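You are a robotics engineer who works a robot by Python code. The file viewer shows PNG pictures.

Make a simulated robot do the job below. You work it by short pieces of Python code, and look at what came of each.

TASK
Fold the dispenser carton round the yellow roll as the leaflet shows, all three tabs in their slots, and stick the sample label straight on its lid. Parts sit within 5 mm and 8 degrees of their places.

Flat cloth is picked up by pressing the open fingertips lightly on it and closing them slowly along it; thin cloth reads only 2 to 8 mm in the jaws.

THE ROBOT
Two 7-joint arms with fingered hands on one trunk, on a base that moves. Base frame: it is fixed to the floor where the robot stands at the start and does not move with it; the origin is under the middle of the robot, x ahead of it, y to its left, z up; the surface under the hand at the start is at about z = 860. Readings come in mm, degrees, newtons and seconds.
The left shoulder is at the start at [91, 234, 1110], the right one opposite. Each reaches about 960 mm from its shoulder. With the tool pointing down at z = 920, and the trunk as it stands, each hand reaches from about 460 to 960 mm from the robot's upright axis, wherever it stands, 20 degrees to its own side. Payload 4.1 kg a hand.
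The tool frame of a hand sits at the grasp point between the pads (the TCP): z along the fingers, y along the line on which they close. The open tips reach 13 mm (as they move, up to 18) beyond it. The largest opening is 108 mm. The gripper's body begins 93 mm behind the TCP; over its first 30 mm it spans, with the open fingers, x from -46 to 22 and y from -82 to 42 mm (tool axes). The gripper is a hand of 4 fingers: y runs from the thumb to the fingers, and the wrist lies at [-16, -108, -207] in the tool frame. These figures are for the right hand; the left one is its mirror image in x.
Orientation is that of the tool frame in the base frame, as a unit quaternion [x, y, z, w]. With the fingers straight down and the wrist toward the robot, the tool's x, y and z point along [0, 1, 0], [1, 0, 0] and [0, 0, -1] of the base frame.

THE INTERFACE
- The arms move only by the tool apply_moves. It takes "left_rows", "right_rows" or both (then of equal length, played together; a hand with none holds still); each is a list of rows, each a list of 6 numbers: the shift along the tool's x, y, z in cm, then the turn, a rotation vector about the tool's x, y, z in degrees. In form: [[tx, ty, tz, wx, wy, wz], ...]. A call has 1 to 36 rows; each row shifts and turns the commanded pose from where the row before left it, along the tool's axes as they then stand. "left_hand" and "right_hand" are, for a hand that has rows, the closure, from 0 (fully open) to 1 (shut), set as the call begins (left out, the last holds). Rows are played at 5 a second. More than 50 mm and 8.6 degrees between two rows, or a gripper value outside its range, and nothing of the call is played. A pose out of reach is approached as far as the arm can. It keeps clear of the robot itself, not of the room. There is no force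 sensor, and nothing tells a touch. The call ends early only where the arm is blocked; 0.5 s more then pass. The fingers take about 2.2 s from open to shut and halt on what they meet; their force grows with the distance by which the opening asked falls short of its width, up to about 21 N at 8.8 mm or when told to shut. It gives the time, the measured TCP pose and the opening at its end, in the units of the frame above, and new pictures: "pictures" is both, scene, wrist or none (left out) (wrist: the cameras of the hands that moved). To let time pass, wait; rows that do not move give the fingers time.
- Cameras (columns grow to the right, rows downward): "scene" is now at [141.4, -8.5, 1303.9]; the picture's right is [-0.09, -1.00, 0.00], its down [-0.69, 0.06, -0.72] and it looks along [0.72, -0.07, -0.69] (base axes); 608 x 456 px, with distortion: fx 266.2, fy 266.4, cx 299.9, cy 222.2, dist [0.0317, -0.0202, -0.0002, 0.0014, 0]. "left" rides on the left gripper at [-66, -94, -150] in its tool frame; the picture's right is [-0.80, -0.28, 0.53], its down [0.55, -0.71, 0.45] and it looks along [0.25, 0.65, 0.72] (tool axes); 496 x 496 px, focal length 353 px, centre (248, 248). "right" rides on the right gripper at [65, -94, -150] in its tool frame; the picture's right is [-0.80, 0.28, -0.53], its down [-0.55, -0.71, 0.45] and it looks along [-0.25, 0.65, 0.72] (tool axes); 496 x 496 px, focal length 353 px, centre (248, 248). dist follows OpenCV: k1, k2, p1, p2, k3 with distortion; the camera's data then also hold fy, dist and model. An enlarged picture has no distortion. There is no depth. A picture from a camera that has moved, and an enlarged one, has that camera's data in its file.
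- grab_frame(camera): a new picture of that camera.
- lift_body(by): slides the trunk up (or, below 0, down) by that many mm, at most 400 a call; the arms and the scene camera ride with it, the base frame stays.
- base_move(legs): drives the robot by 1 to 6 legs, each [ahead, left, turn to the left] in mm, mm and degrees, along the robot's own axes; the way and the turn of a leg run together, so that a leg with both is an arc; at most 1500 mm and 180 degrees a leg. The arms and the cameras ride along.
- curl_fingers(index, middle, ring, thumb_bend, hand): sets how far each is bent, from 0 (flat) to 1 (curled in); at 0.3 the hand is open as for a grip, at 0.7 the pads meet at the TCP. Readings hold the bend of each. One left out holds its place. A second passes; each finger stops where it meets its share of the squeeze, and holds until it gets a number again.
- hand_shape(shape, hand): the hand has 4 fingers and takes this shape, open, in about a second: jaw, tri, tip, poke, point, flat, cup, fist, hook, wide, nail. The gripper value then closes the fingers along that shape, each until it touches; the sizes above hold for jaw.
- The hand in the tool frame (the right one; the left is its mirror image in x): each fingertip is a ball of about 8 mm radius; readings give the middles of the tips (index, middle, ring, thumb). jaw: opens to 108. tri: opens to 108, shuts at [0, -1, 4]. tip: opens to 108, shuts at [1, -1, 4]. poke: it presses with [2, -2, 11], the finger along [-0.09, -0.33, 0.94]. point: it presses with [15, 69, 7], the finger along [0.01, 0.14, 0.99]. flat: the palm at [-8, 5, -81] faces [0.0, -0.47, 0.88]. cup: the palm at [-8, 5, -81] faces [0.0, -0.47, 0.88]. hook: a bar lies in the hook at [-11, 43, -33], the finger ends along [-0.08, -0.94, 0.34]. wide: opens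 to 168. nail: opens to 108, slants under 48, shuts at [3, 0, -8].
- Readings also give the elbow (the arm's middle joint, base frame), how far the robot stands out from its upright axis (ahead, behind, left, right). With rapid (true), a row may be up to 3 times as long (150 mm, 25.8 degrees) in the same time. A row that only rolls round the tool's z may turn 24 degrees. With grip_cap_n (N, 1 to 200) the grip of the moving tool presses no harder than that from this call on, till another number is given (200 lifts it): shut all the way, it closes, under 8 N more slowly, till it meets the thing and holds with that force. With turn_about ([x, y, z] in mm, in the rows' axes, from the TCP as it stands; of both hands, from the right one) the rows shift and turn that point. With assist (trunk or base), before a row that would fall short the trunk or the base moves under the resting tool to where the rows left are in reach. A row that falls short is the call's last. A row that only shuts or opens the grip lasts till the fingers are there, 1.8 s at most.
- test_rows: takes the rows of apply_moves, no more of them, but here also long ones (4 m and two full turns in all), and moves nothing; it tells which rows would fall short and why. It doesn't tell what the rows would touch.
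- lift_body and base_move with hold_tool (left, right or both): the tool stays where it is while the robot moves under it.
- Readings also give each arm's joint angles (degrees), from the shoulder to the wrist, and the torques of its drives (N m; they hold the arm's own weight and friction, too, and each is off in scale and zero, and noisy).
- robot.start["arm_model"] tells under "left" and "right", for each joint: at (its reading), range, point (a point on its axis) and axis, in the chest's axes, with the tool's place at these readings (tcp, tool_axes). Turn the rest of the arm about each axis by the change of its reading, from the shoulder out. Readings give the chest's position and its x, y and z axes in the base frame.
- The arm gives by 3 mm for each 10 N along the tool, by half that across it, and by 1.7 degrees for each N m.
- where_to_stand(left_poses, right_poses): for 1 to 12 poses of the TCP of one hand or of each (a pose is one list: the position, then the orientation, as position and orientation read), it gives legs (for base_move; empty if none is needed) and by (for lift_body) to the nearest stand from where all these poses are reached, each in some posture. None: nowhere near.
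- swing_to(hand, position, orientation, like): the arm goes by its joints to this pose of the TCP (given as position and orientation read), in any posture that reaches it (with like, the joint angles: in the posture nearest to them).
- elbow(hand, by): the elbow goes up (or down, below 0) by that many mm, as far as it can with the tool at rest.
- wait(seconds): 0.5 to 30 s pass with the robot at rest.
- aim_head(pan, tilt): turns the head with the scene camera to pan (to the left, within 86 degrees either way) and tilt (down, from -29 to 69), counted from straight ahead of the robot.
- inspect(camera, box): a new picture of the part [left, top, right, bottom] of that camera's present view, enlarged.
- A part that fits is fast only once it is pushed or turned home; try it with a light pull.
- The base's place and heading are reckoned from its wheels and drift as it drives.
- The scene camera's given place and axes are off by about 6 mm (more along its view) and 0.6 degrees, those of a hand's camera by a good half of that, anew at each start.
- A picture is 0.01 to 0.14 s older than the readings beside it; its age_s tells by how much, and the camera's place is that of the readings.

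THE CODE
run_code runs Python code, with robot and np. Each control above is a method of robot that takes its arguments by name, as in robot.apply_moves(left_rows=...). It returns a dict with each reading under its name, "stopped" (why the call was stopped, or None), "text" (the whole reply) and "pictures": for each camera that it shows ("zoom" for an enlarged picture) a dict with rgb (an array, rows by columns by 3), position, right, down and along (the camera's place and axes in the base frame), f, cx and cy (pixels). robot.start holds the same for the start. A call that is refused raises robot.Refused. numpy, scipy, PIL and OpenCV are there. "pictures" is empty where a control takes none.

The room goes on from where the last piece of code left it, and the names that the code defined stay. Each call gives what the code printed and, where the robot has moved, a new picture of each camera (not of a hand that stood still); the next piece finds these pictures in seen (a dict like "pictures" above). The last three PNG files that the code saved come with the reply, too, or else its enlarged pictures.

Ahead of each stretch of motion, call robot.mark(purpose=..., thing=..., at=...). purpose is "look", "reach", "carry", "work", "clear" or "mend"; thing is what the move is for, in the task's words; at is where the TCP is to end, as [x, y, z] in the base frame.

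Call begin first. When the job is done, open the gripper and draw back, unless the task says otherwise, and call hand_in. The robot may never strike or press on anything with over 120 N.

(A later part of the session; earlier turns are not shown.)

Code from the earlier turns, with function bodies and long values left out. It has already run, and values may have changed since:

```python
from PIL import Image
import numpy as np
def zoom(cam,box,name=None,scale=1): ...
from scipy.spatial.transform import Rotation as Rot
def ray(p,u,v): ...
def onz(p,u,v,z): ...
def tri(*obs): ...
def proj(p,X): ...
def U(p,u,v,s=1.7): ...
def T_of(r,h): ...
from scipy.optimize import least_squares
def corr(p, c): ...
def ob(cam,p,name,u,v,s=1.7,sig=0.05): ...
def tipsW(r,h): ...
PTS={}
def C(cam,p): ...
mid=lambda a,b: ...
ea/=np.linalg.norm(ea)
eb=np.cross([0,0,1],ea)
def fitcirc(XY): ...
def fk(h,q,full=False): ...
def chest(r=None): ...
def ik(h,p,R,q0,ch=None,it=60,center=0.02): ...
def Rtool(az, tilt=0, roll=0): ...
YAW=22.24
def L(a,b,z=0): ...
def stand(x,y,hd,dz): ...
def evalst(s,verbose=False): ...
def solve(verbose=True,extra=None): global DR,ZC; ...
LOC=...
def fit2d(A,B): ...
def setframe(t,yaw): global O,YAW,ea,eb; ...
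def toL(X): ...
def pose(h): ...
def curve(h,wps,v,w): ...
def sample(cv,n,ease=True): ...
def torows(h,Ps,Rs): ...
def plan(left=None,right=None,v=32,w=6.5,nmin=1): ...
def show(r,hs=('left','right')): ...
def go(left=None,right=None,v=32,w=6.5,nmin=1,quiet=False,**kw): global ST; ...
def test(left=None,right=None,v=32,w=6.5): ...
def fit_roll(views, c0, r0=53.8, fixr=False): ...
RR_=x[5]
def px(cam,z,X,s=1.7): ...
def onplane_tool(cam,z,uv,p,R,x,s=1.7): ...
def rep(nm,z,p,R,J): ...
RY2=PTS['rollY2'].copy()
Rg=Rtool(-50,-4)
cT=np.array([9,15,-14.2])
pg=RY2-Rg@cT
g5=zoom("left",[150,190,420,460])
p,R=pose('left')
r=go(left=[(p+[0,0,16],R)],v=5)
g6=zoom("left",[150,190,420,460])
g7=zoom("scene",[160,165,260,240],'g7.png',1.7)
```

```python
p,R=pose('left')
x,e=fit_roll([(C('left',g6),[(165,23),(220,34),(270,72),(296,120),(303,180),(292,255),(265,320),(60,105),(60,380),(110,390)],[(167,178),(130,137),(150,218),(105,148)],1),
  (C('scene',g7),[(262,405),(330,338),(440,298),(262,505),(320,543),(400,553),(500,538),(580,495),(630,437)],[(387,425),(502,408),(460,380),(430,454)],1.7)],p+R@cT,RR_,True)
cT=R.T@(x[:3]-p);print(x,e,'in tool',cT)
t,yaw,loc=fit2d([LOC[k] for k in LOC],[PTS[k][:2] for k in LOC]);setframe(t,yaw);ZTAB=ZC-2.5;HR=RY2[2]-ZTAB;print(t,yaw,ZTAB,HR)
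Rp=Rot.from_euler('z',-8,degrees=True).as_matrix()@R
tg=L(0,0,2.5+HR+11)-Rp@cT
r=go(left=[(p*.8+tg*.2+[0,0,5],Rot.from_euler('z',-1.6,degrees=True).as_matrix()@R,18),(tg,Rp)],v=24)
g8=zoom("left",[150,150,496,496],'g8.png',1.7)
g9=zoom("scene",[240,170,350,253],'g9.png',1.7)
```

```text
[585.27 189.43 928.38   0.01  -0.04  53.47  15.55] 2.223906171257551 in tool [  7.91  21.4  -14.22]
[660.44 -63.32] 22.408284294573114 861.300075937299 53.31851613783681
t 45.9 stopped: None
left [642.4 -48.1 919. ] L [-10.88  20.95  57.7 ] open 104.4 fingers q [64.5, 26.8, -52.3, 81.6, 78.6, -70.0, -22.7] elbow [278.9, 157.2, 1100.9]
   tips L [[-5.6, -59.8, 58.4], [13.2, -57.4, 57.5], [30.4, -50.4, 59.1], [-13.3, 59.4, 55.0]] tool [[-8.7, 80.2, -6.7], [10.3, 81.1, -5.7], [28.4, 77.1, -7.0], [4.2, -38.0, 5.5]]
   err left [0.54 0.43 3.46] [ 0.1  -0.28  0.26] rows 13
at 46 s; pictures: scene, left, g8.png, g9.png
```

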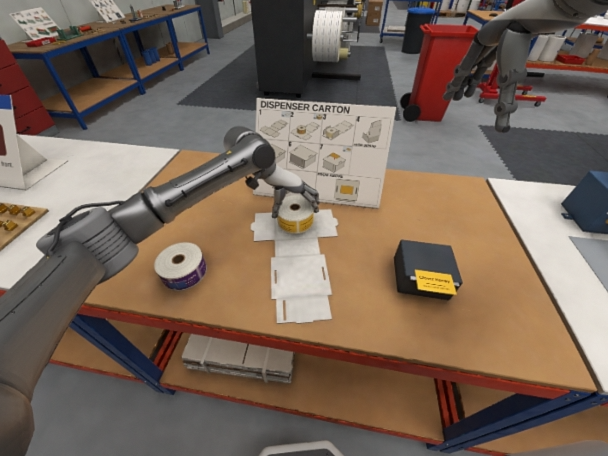

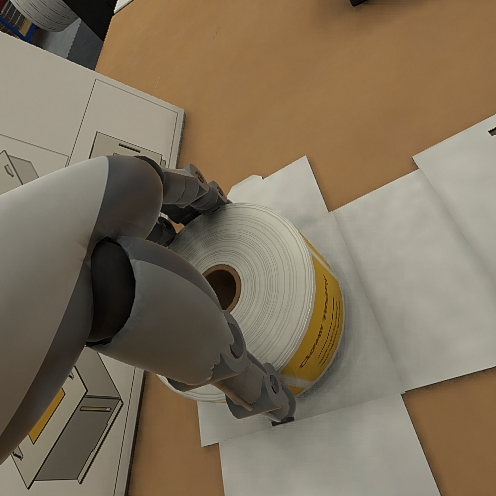

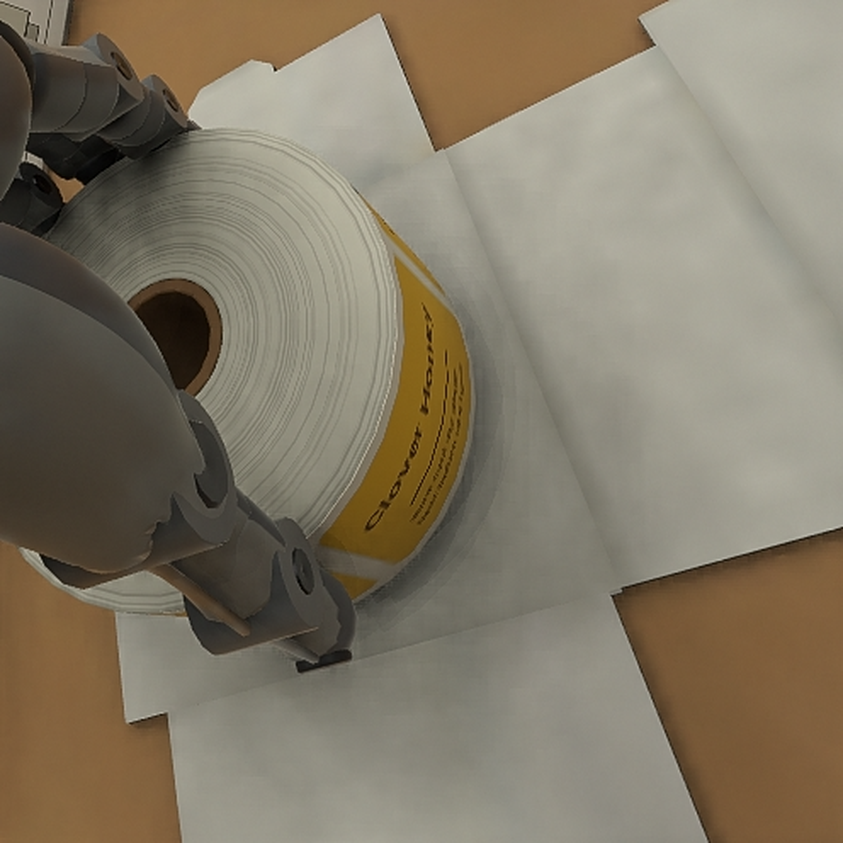

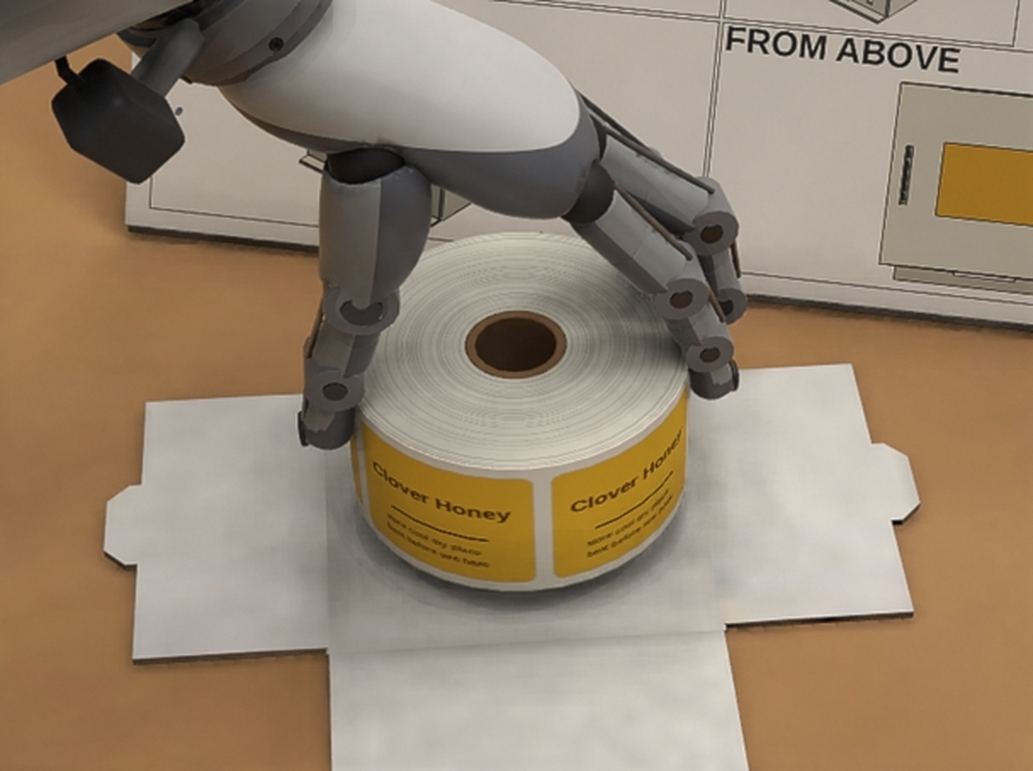

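```python
def refine(cam,z,pts,s=1.7,sp=2.5,sr=.25,verbose=True):
    # pts: list of (world xyz, (u,v)); small pose correction of this picture's camera
    p=C(cam,z);X=np.array([a for a,b in pts]);uv=(np.array([b for a,b in pts])+.5)/s-.5
    f=lambda c:np.r_[((proj(corr(p,c),X)-uv)/0.7).ravel(),c[:3]/sp,c[3:]/sr]
    c=least_squares(f,np.zeros(6)).x
    if verbose: print(cam,'corr',c,'rms px',np.sqrt(np.mean((proj(corr(p,c),X)-uv)**2)))
    return corr(p,c)
T=2.5
pl=refine('left',g8,[(L(-58.3,-120.8,T),(380,13)),(L(-122.4,-72,T),(638,16)),(L(-58.3,-61,T),(436,151)),(L(71.5,61,T),(125,722)),(L(-58.3,61,T),(611,594)),(L(58.3,61,T),(167,712))])
ps=refine('scene',g9,[(L(58.3,120.8,T),(146,402)),(L(-58.3,120.8,T),(133,659)),(L(58.3,-120.8,T),(851,364)),(L(-58.3,-120.8,T),(913,612)),(L(-58.3,61,T),(326,649)),(L(-58.3,-61,T),(725,624))])
p,R=pose('left')
x,e=fit_roll([(pl,[(230,128),(300,146),(355,190),(392,255),(402,330),(391,415),(360,485),(325,535),(90,181),(40,580),(120,612)],[(222,332),(175,279),(198,388),(140,291)],1.7),
  (ps,[(430,248),(510,232),(570,237),(375,428),(430,457),(520,470),(600,457),(660,420),(683,395)],[(466,346),(566,343),(516,311),(516,378)],1.7)],p+R@cT,RR_,True)
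print(toL(x[:3]),x[3:],e)
n=np.array([x[3],x[4],1]);print('bottom centre',toL(x[:3]-n*HR))
```

```text
left corr [-0.45 -0.46 -0.62 -0.19  0.06 -0.12] rms px 0.8730707776403193
scene corr [ 0.02 -1.01  1.24 -0.06  0.01  0.03] rms px 0.6326483741373411
[ 1.3  -1.24 68.96] [-0.05 -0.   53.49 14.99] 0.7394417623044226
bottom centre [ 3.62 -2.06 15.64]
at 46 s; pictures: none, as the robot has not moved
```

```python
p,R=pose('left')
d=-2.3*ea+1.6*eb
r=go(left=[(p+d+[0,0,-8],R,5),(p+d+[0,0,-15],R,3.5)])
g8=zoom("left",[150,150,496,496],'g8.png',1.7)
g9=zoom("scene",[240,170,350,253],'g9.png',1.7)
print(r['left_joint torques'])
print(px('scene',g9,L(0,0,2.5+HR)))
```

```text
t 47.2 stopped: None
left [639.5 -48.  905.6] L [-13.52  22.15  44.3 ] open 104.4 fingers q [63.5, 26.6, -52.7, 81.6, 77.8, -69.4, -23.1] elbow [275.2, 156.8, 1092.5]
   tips L [[-8.4, -58.6, 44.7], [10.4, -56.2, 43.7], [27.6, -49.3, 45.4], [-15.9, 60.6, 41.8]] tool [[-8.7, 80.2, -6.7], [10.3, 81.1, -5.7], [28.4, 77.1, -7.0], [4.2, -38.0, 5.5]]
   err left [-0.16 -0.5   1.6 ] [ 0.19  0.18 -0.11] rows 5
[22.84, 2.2, 8.5, 3.61, -0.18, 0.15, 0.13]
[[511.23 379.77]]
at 47 s; pictures: scene, left, g8.png, g9.png
```

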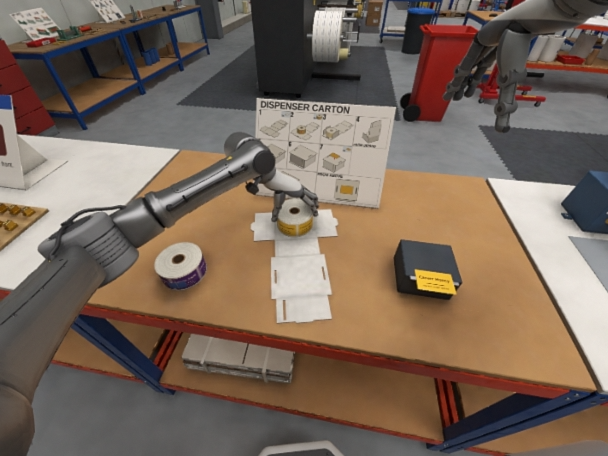

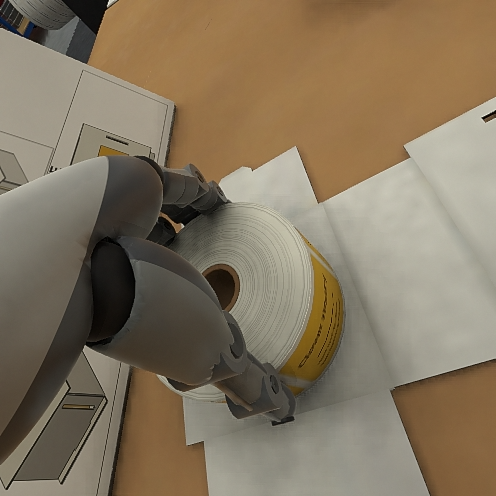

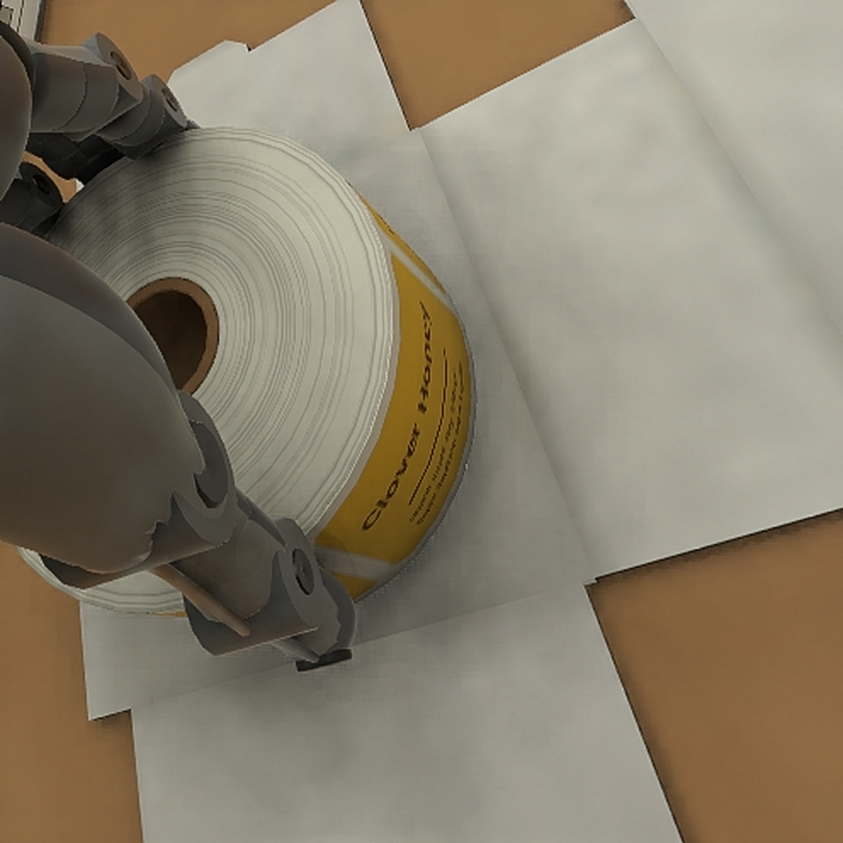

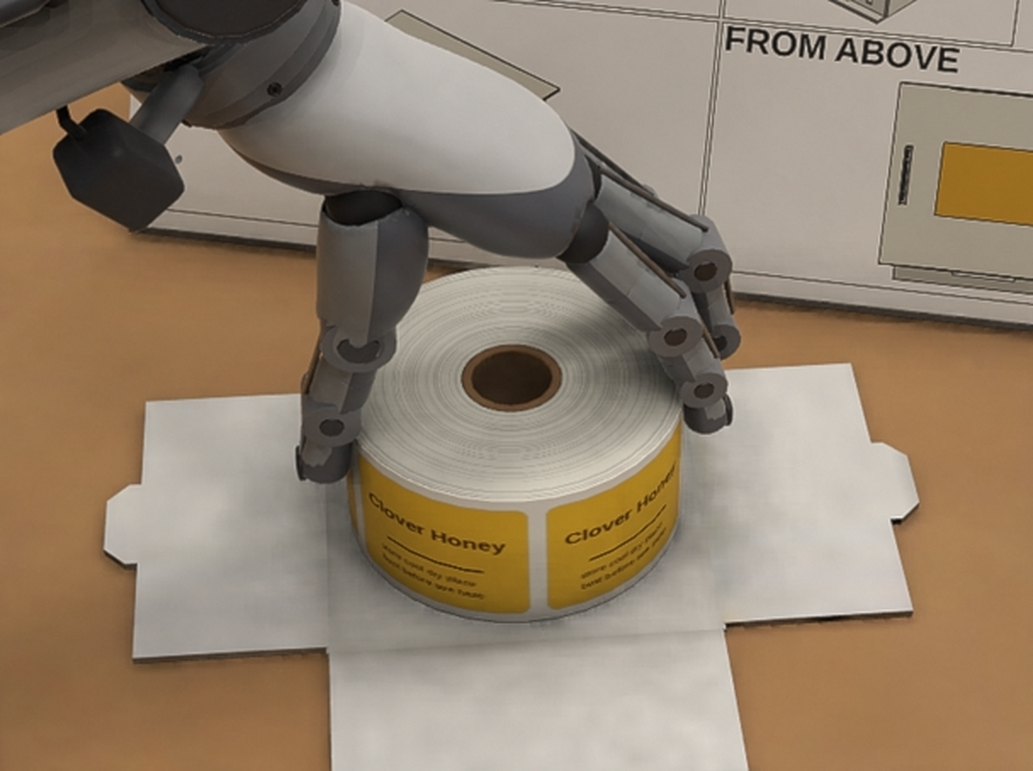

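```python
robot.mark(purpose="clear",thing="yellow roll",at=[float(x) for x in L(-10,70,110)])
r=robot.apply_moves(left_rows=[[0]*6],left_hand=0.04);ST=r;show(r,['left'])
p,R=pose('left')
r=go(left=[(p+[0,0,35],R),(L(-25,90,105),Rtool(YAW-90,10))],v=22)
ST=robot.hand_shape(shape='nail',hand='left');show(ST,['left'])
robot.mark(purpose="reach",thing="left side wall of the carton",at=[float(x) for x in L(-30,118,35)])
r=go(left=[(L(-33,122,45),Rtool(YAW-90,15))],v=14,left_hand=0.68)
s1=zoom("scene",[205,160,335,258],'s1.png',1.7)
s2=zoom("left",[170,230,400,460],'s2.png',1.7)
```

```text
t 49.9 stopped: None
left [636.5 -46.7 902.5] L [-15.8  24.5  41.2] open 163.0 wide q [62.9, 26.9, -52.7, 82.1, 77.6, -69.0, -23.1] elbow [275.2, 158.7, 1090.8]
   tips L [[-9.9, -64.6, 50.8], [9.9, -61.4, 51.2], [26.5, -59.5, 53.6], [-21.5, 112.6, 62.2]] tool [[-9.3, 87.9, -15.8], [10.8, 88.1, -16.1], [27.5, 88.9, -18.5], [9.4, -89.0, -14.8]]
t 51.9 stopped: None
left [605.6   9.7 966.7] L [-22.87  88.42 105.4 ] open 163.0 wide q [58.6, 35.8, -39.4, 85.9, 95.5, -73.1, -41.8] elbow [229.7, 207.6, 1090.9]
   tips L [[-32.3, 4.4, 135.8], [-12.2, 4.3, 136.1], [4.5, 3.9, 138.6], [-13.3, 178.6, 105.0]] tool [[-9.3, 87.9, -15.8], [10.8, 88.1, -16.1], [27.5, 88.9, -18.5], [9.4, -89.0, -14.8]]
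   err left [ 2.58 -0.65  0.4 ] [ 0.27  0.16 -0.09] rows 7
t 52.8 stopped: None
left [605.5   9.6 966.7] L [-23.    88.36 105.4 ] open 108.0 nail q [58.7, 35.8, -39.5, 85.9, 95.4, -73.1, -41.6] elbow [230.1, 210.8, 1094.2]
   tips L [[-23.8, 26.9, 112.4], [-13.2, 98.6, 153.1], [4.0, 103.9, 157.7], [-16.1, 147.8, 93.4]] tool [[-0.8, 61.8, 3.3], [9.7, -2.2, -48.8], [26.9, -6.6, -54.2], [6.9, -60.6, 1.9]]
t 54.7 stopped: None
left [583.6  36.1 905.8] L [-33.14 121.21  44.5 ] open 38.5 nail q [50.2, 36.9, -36.3, 84.6, 98.3, -70.3, -51.8] elbow [193.2, 220.2, 1050.8]
   tips L [[-34.4, 100.0, 58.1], [-23.0, 138.4, 92.4], [-6.3, 144.8, 100.7], [-31.1, 153.2, 45.0]] tool [[-1.1, 24.0, -7.6], [10.4, -4.2, -50.7], [27.1, -8.3, -60.3], [2.0, -30.8, -8.8]]
   err left [ 0.17 -0.78 -0.5 ] [ 0.07 -0.32 -0.15] rows 7
at 55 s; pictures: scene, left, s1.png, s2.png
```

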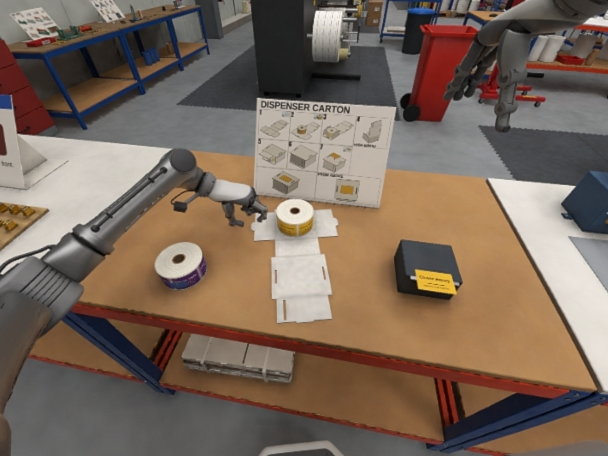

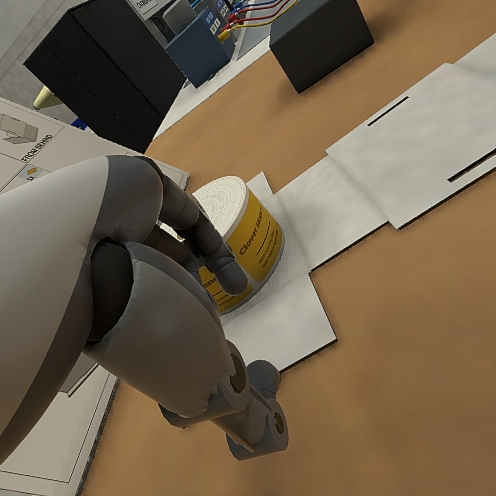

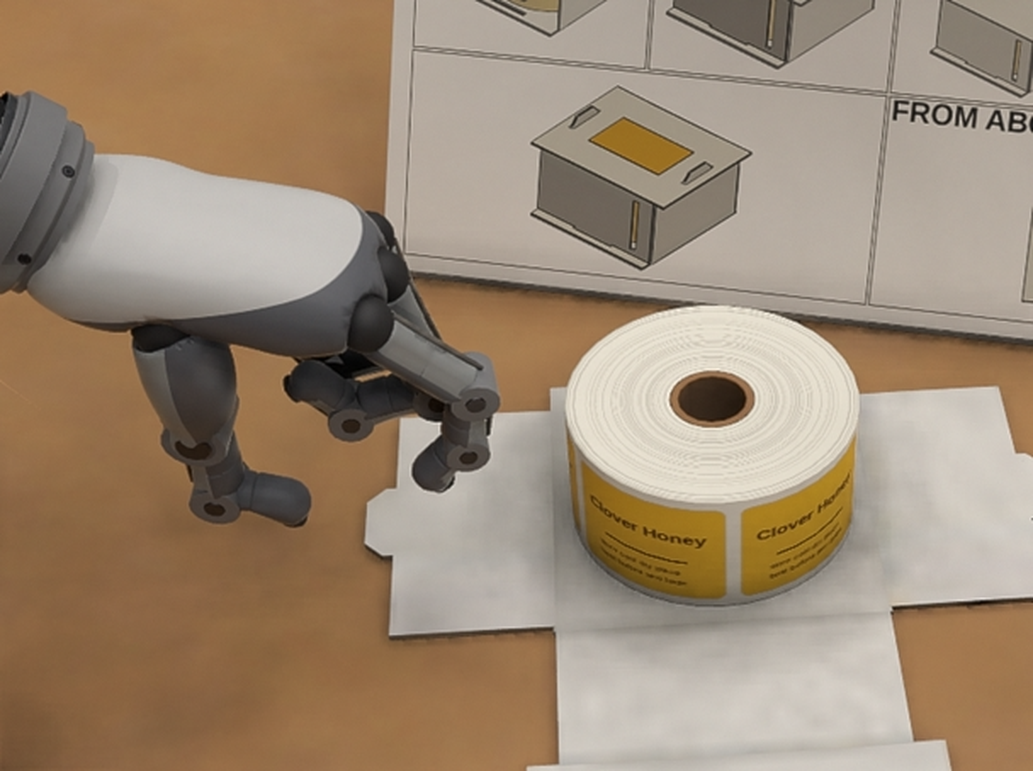

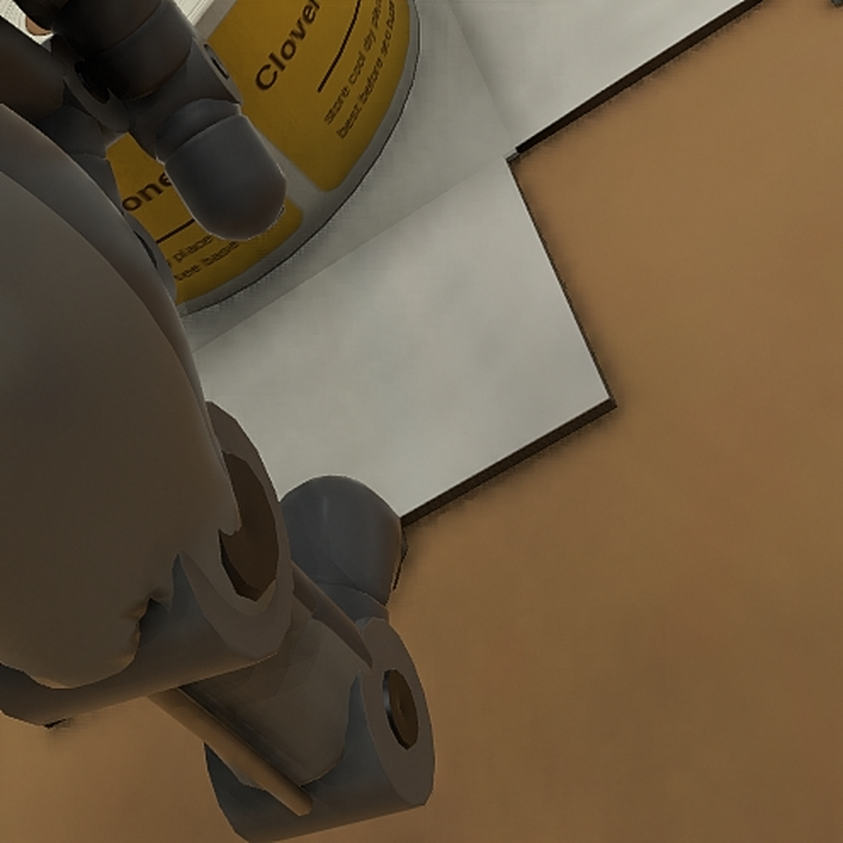

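```python
s3=zoom("scene",[220,205,270,242],'s3.png',1.7)
p,R=pose('left')
tl=tipsW(ST,'left')
print(px('scene',s3,tl[[0,3]]),px('left',s2,tl[[0,3]]))
for n,a,b in [('tMCP',(193,449),(250,527)),('tIP',(214,509),(402,707)),('ttip',(285,499),(340,537)),('itip',(433,468),(228,181)),('iDIP',(469,456),(220,60))]:
    X,e=tri(U(C('scene',s1),*a),U(C('left',s2),*b));print(n,R.T@(X-p),toL(X),e)
print(px('scene',s1,L(0,0,2.5+HR)))
```

```text
[[817.2  319.37]
 [431.77 393.84]] [[244.82 189.86]
 [339.31 551.46]]
tMCP [-11.4  -43.52 -54.23] [-44.62 177.35  85.5 ] [0.3297365781446635, 0.3297365781448142]
tIP [ -4.35 -52.51 -20.1 ] [-37.37 177.15  50.25] [0.12361396446995619, 0.12361396447004543]
ttip [  0.5  -30.13 -11.74] [-32.57 153.35  48.01] [0.5597366281615797, 0.5597366281617685]
itip [ -0.3   24.88 -10.31] [-33.58  99.86  60.91] [0.09719346255192136, 0.09719346255192214]
iDIP [ -7.38  40.56 -16.79] [-40.76  86.42  71.21] [0.7841403555107838, 0.784140355510618]
[[711.03 399.8 ]]
at 55 s; pictures: s3.png
```

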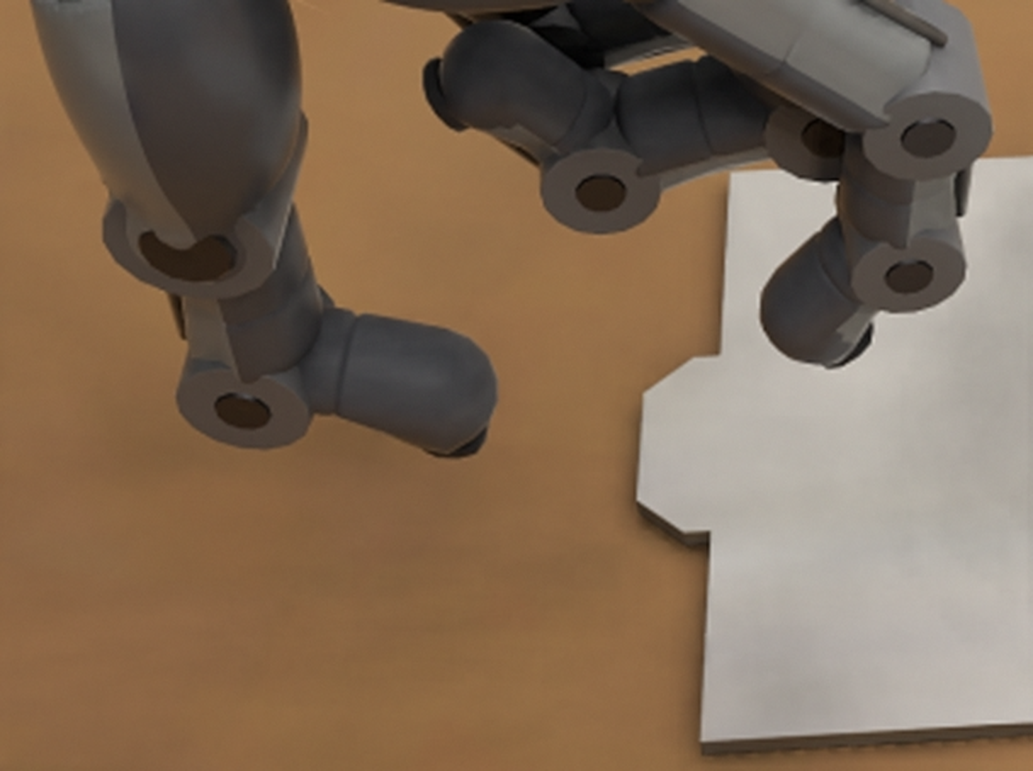

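```python
Rs=Rtool(YAW-90,7)
r=go(left=[(L(-1,126,11),Rs)],v=12,left_hand=0.84)
s4=zoom("scene",[225,205,285,250],'s4.png',1.7)
s5=zoom("left",[190,250,350,410],'s5.png',1.7)
```

```text
t 56.3 stopped: None
left [610.7  54.8 872.7] L [ -0.96 128.17  11.4 ] open 18.5 nail q [55.2, 32.8, -40.9, 73.8, 93.6, -72.6, -54.2] elbow [227.1, 196.1, 1062.7]
   tips L [[-2.9, 113.5, 21.1], [7.9, 138.5, 62.0], [26.0, 141.8, 70.1], [-2.0, 145.9, 18.2]] tool [[-2.0, 15.7, -7.8], [8.7, -4.0, -51.5], [26.7, -6.3, -60.0], [-1.1, -16.8, -8.9]]
   err left [-0.79  2.02  0.4 ] [-0.17  0.18 -0.01] rows 6
at 56 s; pictures: scene, left, s4.png, s5.png
```

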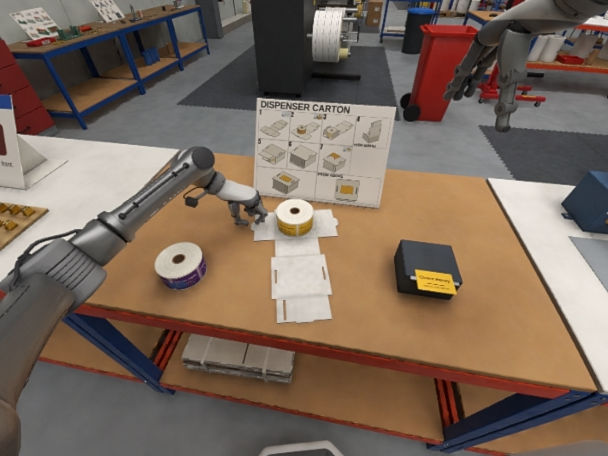

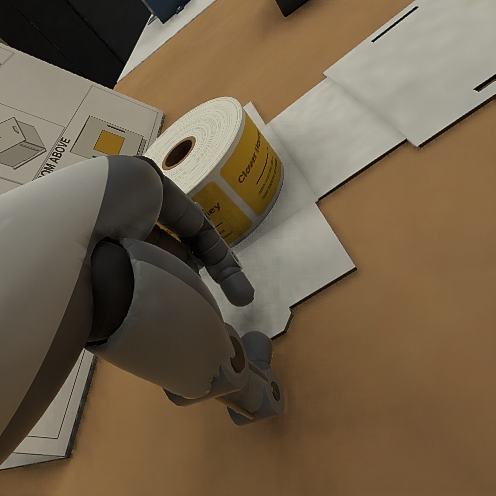

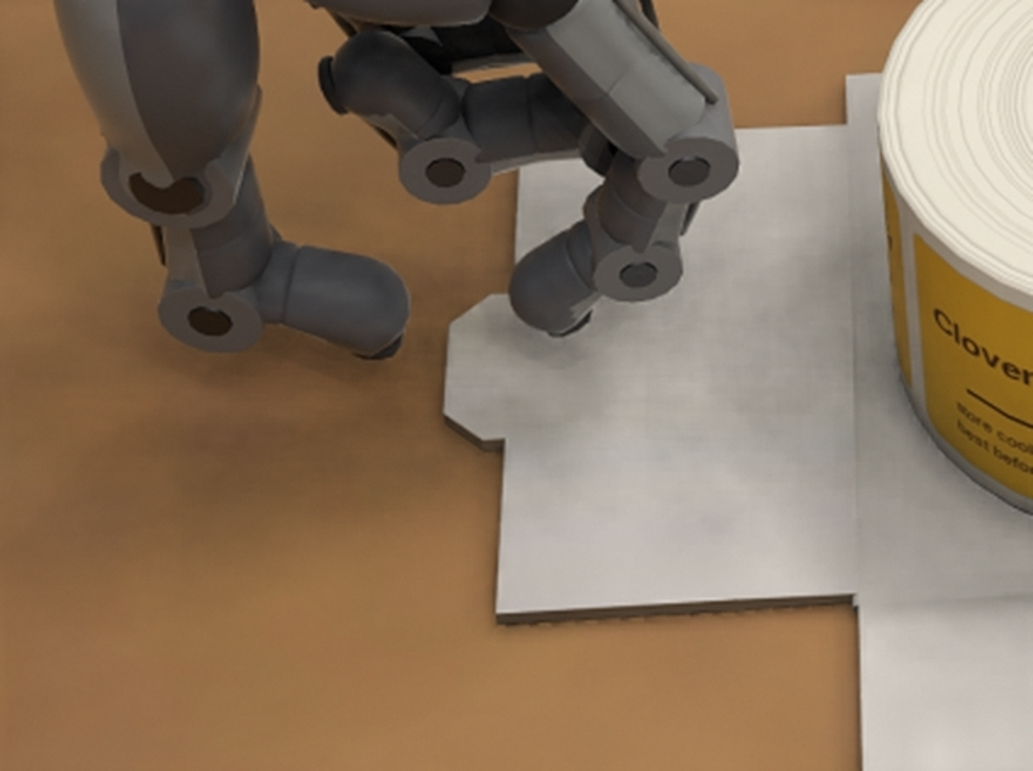

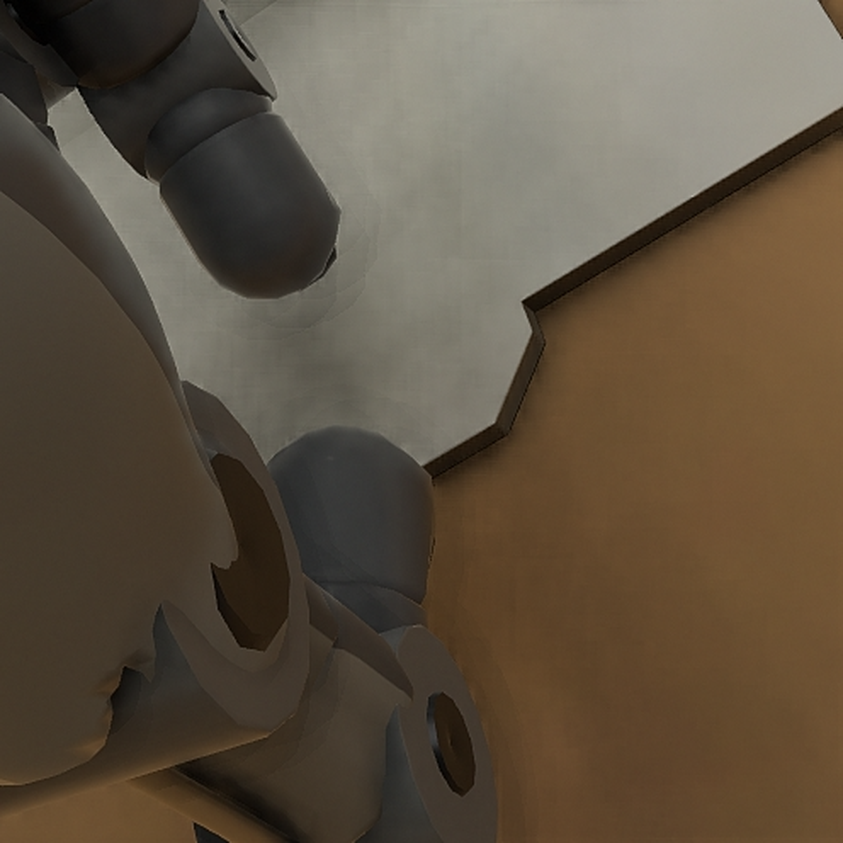

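```python
NT=np.array([-1.1,-12.9,0.5])
def nailpose(a,b,z,tilt,az=None,NT_=None):
    R=Rtool(YAW-90 if az is None else az,tilt);return (L(a,b,z)-R@(NT if NT_ is None else NT_),R)
r=go(left=[nailpose(0,137.5,-1.5,12)],v=4,w=3)
p,R=pose('left');print('nail',toL(p+R@NT),r['left_joint torques'])
s4=zoom("scene",[235,212,275,242],'s4.png',1.7)
s5=zoom("left",[190,250,350,410],'s5.png',1.7)
```

```text
t 57.4 stopped: None
left [614.   51.5 863.3] L [  0.83 123.86   2.  ] open 19.1 nail q [53.4, 31.6, -38.4, 71.1, 96.4, -71.3, -59.1] elbow [224.6, 193.0, 1051.1]
   tips L [[-1.2, 110.2, 12.9], [9.5, 138.6, 51.5], [27.5, 142.7, 59.3], [-0.3, 142.2, 7.2]] tool [[-2.0, 15.7, -7.8], [8.7, -4.0, -51.5], [26.7, -6.3, -60.0], [-1.1, -16.8, -8.9]]
   err left [ 0.18 -1.14  0.33] [-0.15 -0.11 -0.01] rows 3
nail [ -0.26 136.36  -1.21] [23.69, 4.44, 8.6, 5.72, -0.02, 0.16, 0.19]
at 57 s; pictures: scene, left, s4.png, s5.png
```

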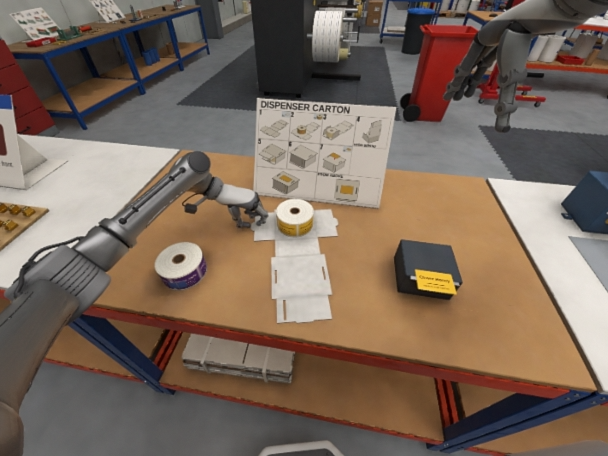

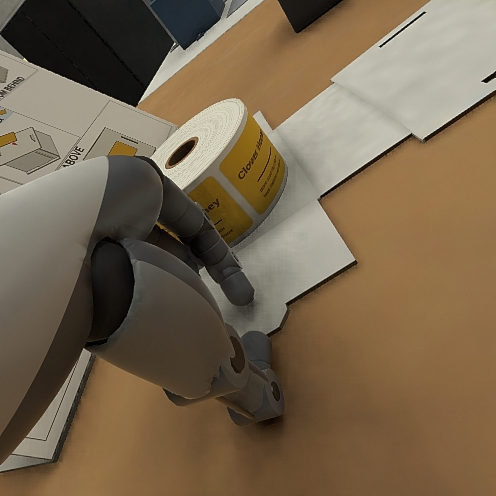

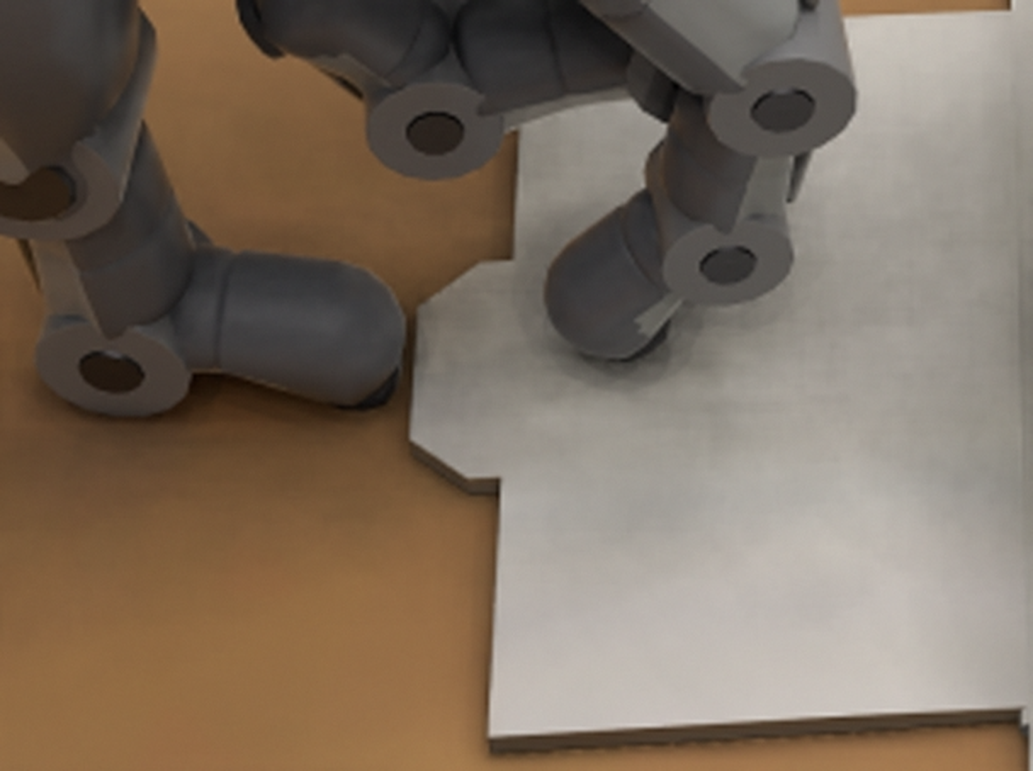

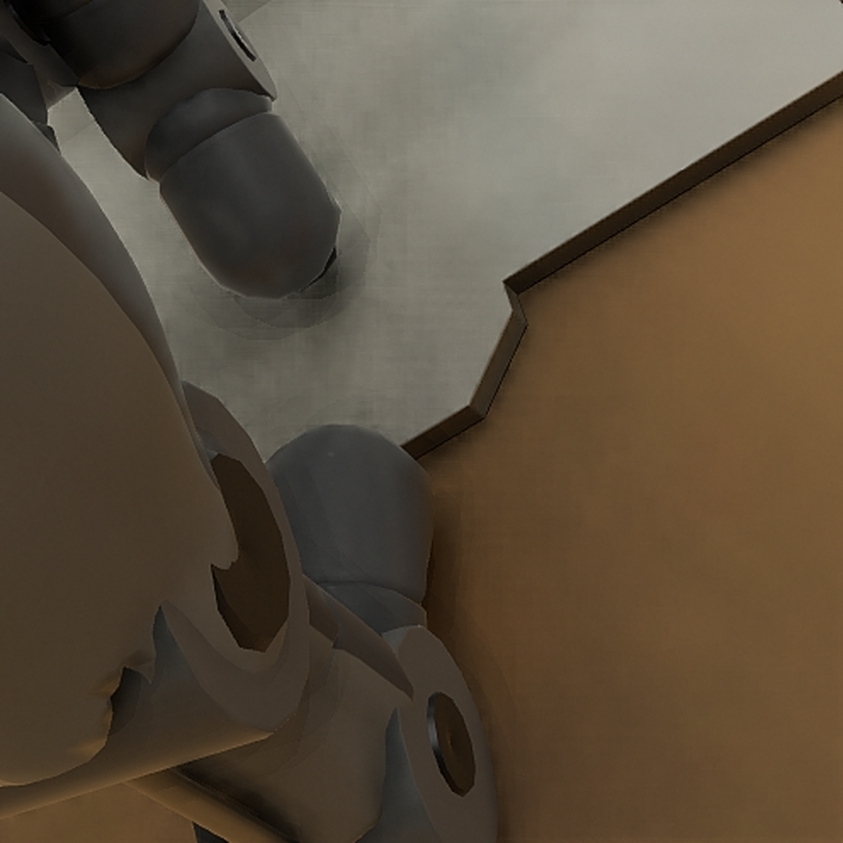

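```python
s6=zoom("left",[200,150,400,350],'s6.png',1.7)
ps=refine('scene',s4,[(L(-58.3,120.8,T),(489,737)),(L(-58.3,61,T),(1021,709)),(L(-11,131.7,T),(409,440)),(L(11,131.7,T),(418,307)),(L(-18,120.8,T),(500,478))])
pl=refine('left',s5,[(L(-11,131.7,T),(470,404)),(L(-18,120.8,T),(503,281)),(L(-18,124.7,T),(514,311))],sp=1,sr=.1)
p,R=pose('left')
for n,a,b in [('tIP',(110,371),(449,744)),('ttip',(330,330),(343,514)),('itip',(612,296),(259,218)),('iDIP',(728,265),(238,33))]:
    X,e=tri(U(ps,*a),U(pl,*b));print(n,R.T@(X-p),toL(X),e)
```

```text
scene corr [-0.74 -2.12 -2.67 -0.07  0.09 -0.26] rms px 0.6888105541294266
left corr [-0.3  -0.43 -0.57  0.02 -0.01 -0.01] rms px 0.45225152228095955
tIP [ -5.54 -38.87 -16.98] [ -4.71 165.44  10.39] [0.22288624155585643, 0.2228862415557511]
ttip [ -0.25 -14.8  -10.98] [  0.58 140.64   9.61] [0.11974639506365702, 0.1197463950635877]
itip [-0.87 18.67 -8.11] [ -0.05 107.32  13.87] [0.22578764671229806, 0.22578764671220314]
iDIP [ -7.88  34.88 -15.03] [-7.07 92.93 24.05] [0.27459281315678263, 0.274592813156715]
at 57 s; pictures: s6.png
```

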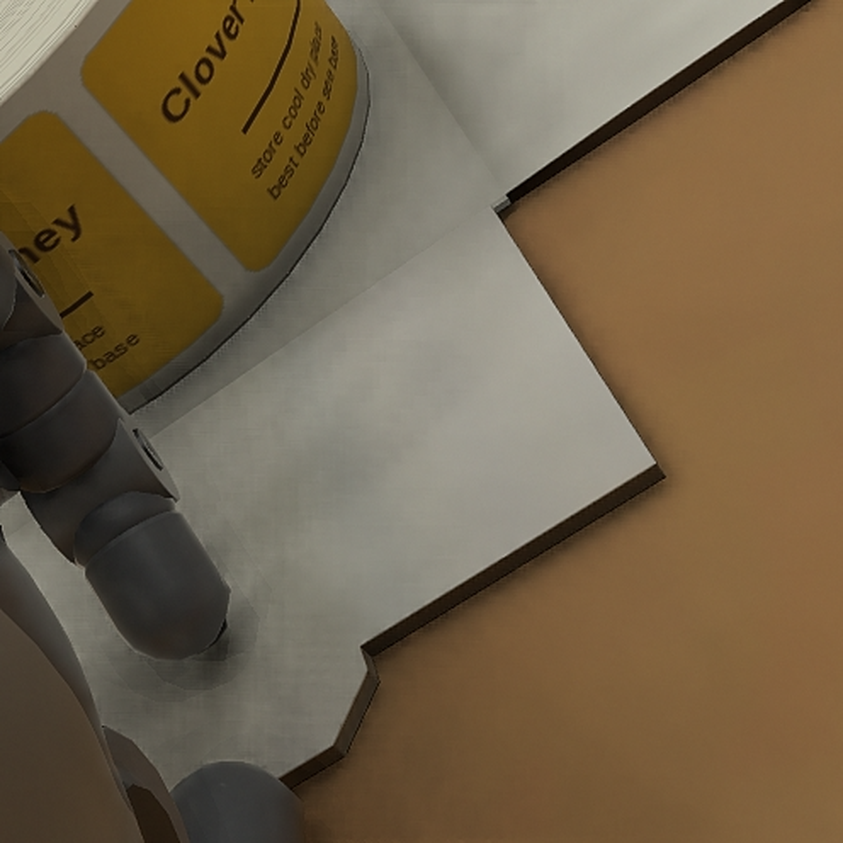

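```python
robot.mark(purpose="work",thing="left side wall of the carton",at=[float(x) for x in L(0,60,60)])
def rel(h,d,n=2,**kw):
    # relative world shift of the commanded pose, in n rows
    global ST
    p,R=pose(h);t=R.T@np.array(d,float)/10/n
    ST=robot.apply_moves(**{h+'_rows':[[*map(float,t),0,0,0]]*n},**kw);show(ST,[h]);return ST
r=rel('left',-7*eb+[0,0,-0.6],3)
s4=zoom("scene",[235,212,275,242],'s4.png',1.7)
s6=zoom("left",[200,150,400,350],'s6.png',1.7)
s5=zoom("left",[215,280,315,380],'s5.png',1.7)
```

```text
t 58.4 stopped: None
left [616.5  47.7 863.2] L [  1.7  119.39   1.9 ] open 19.1 nail q [53.7, 31.2, -38.7, 71.1, 95.8, -71.1, -58.5] elbow [226.2, 189.4, 1050.7]
   tips L [[-0.3, 105.6, 12.8], [10.3, 134.0, 51.5], [28.3, 138.0, 59.3], [2.0, 140.1, 7.4]] tool [[-2.0, 15.7, -7.8], [8.7, -4.0, -51.5], [26.7, -6.3, -60.0], [0.3, -19.1, -9.7]]
at 58 s; pictures: scene, left, s4.png, s6.png, s5.png
```

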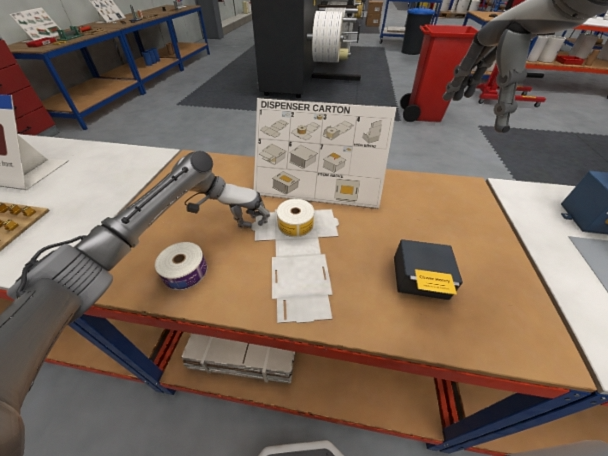

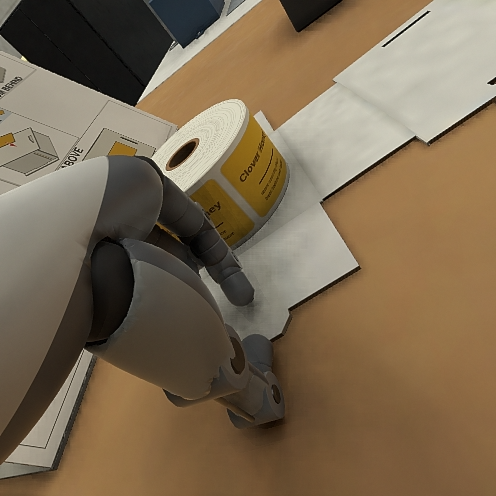

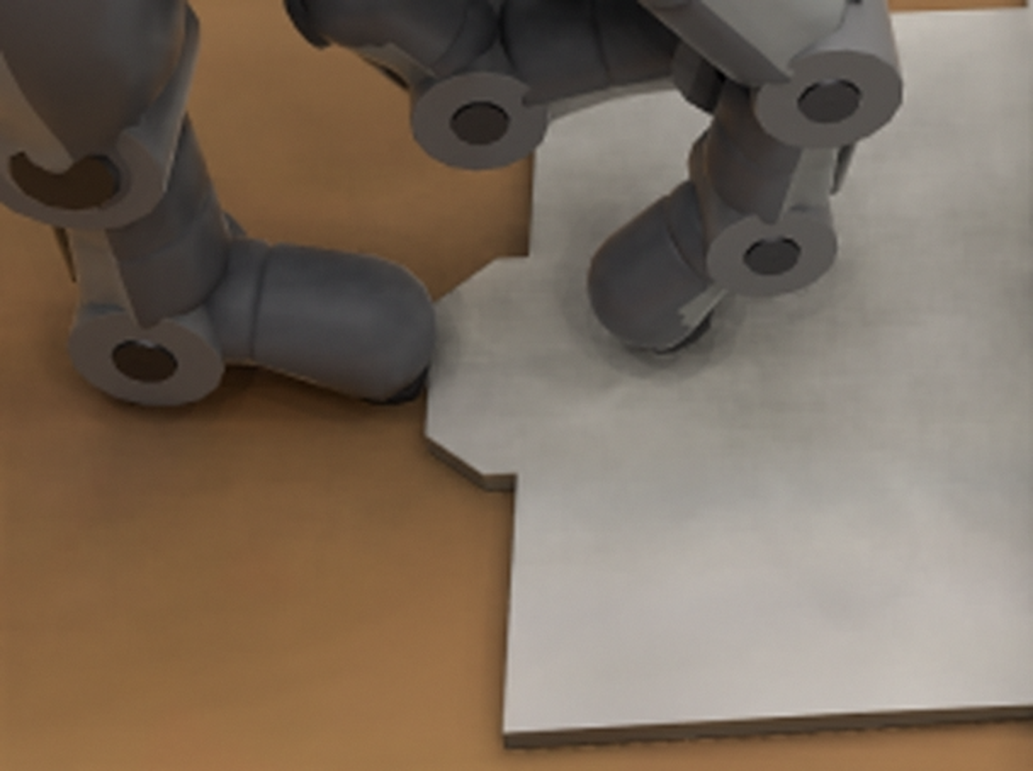

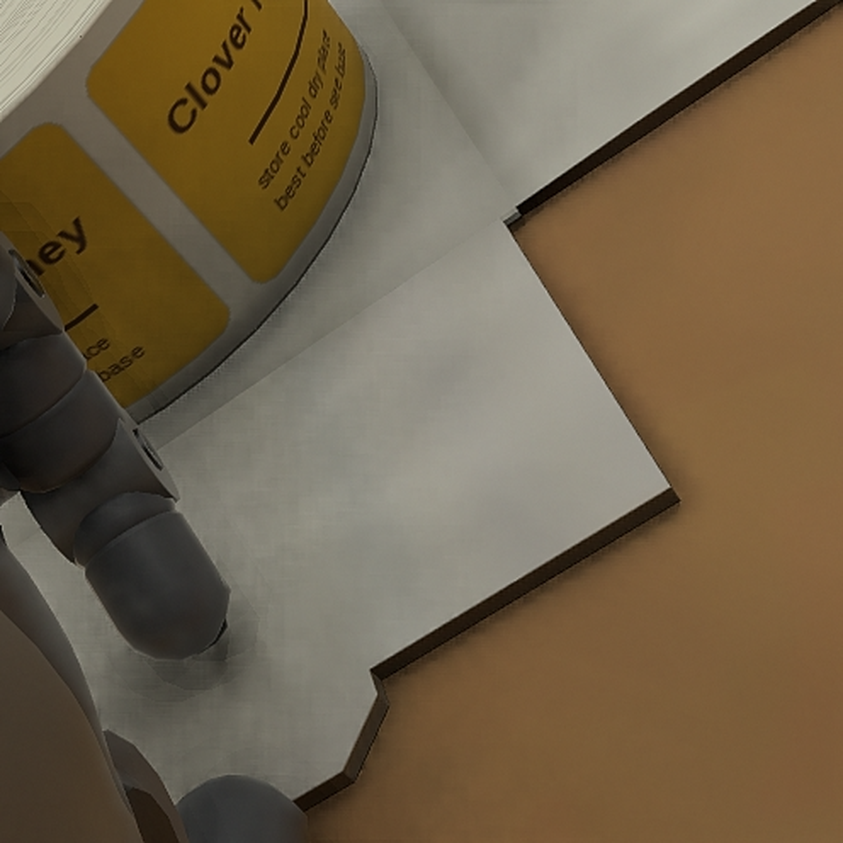

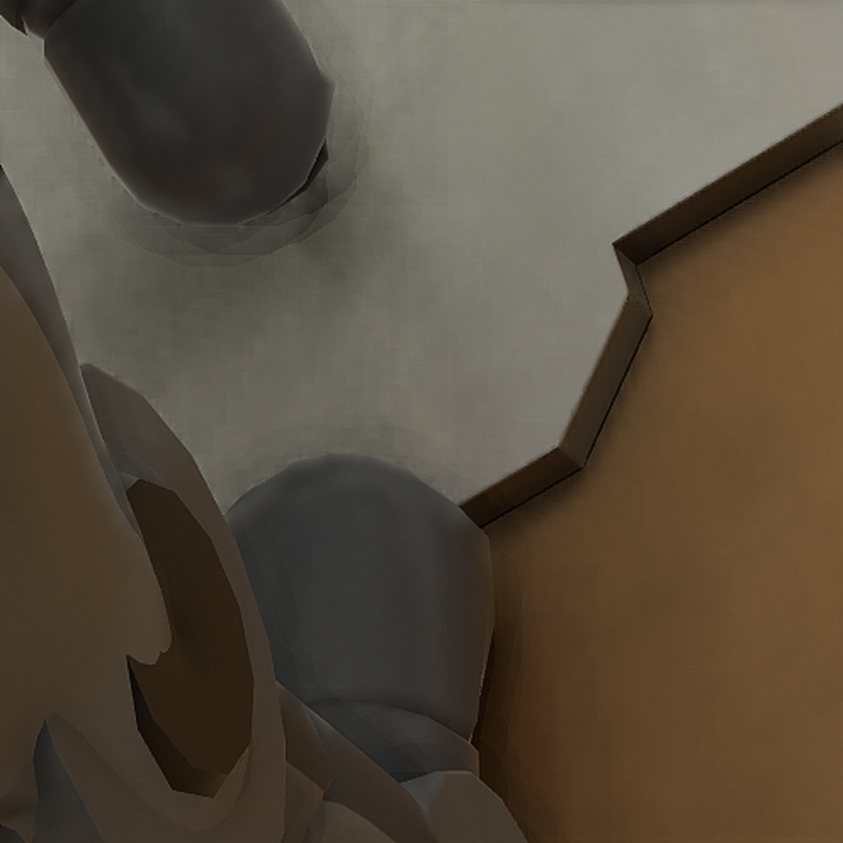

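```python
r=rel('left',-2*eb+[0,0,9],3)
s4=zoom("scene",[235,207,285,245],'s4.png',1.7)
s6=zoom("left",[200,170,400,370],'s6.png',1.7)
```

```text
t 59.5 stopped: None
left [616.4  42.3 870.4] L [ -0.45 114.44   9.1 ] open 15.1 nail q [54.3, 31.9, -39.6, 72.2, 96.8, -70.5, -57.5] elbow [227.7, 194.6, 1057.0]
   tips L [[-2.5, 100.7, 20.0], [8.3, 129.2, 58.6], [26.3, 133.2, 66.4], [-1.9, 131.6, 14.0]] tool [[-2.0, 15.7, -7.8], [8.7, -4.0, -51.5], [26.7, -6.3, -60.0], [-1.5, -15.7, -8.4]]
at 59 s; pictures: scene, left, s4.png, s6.png
```

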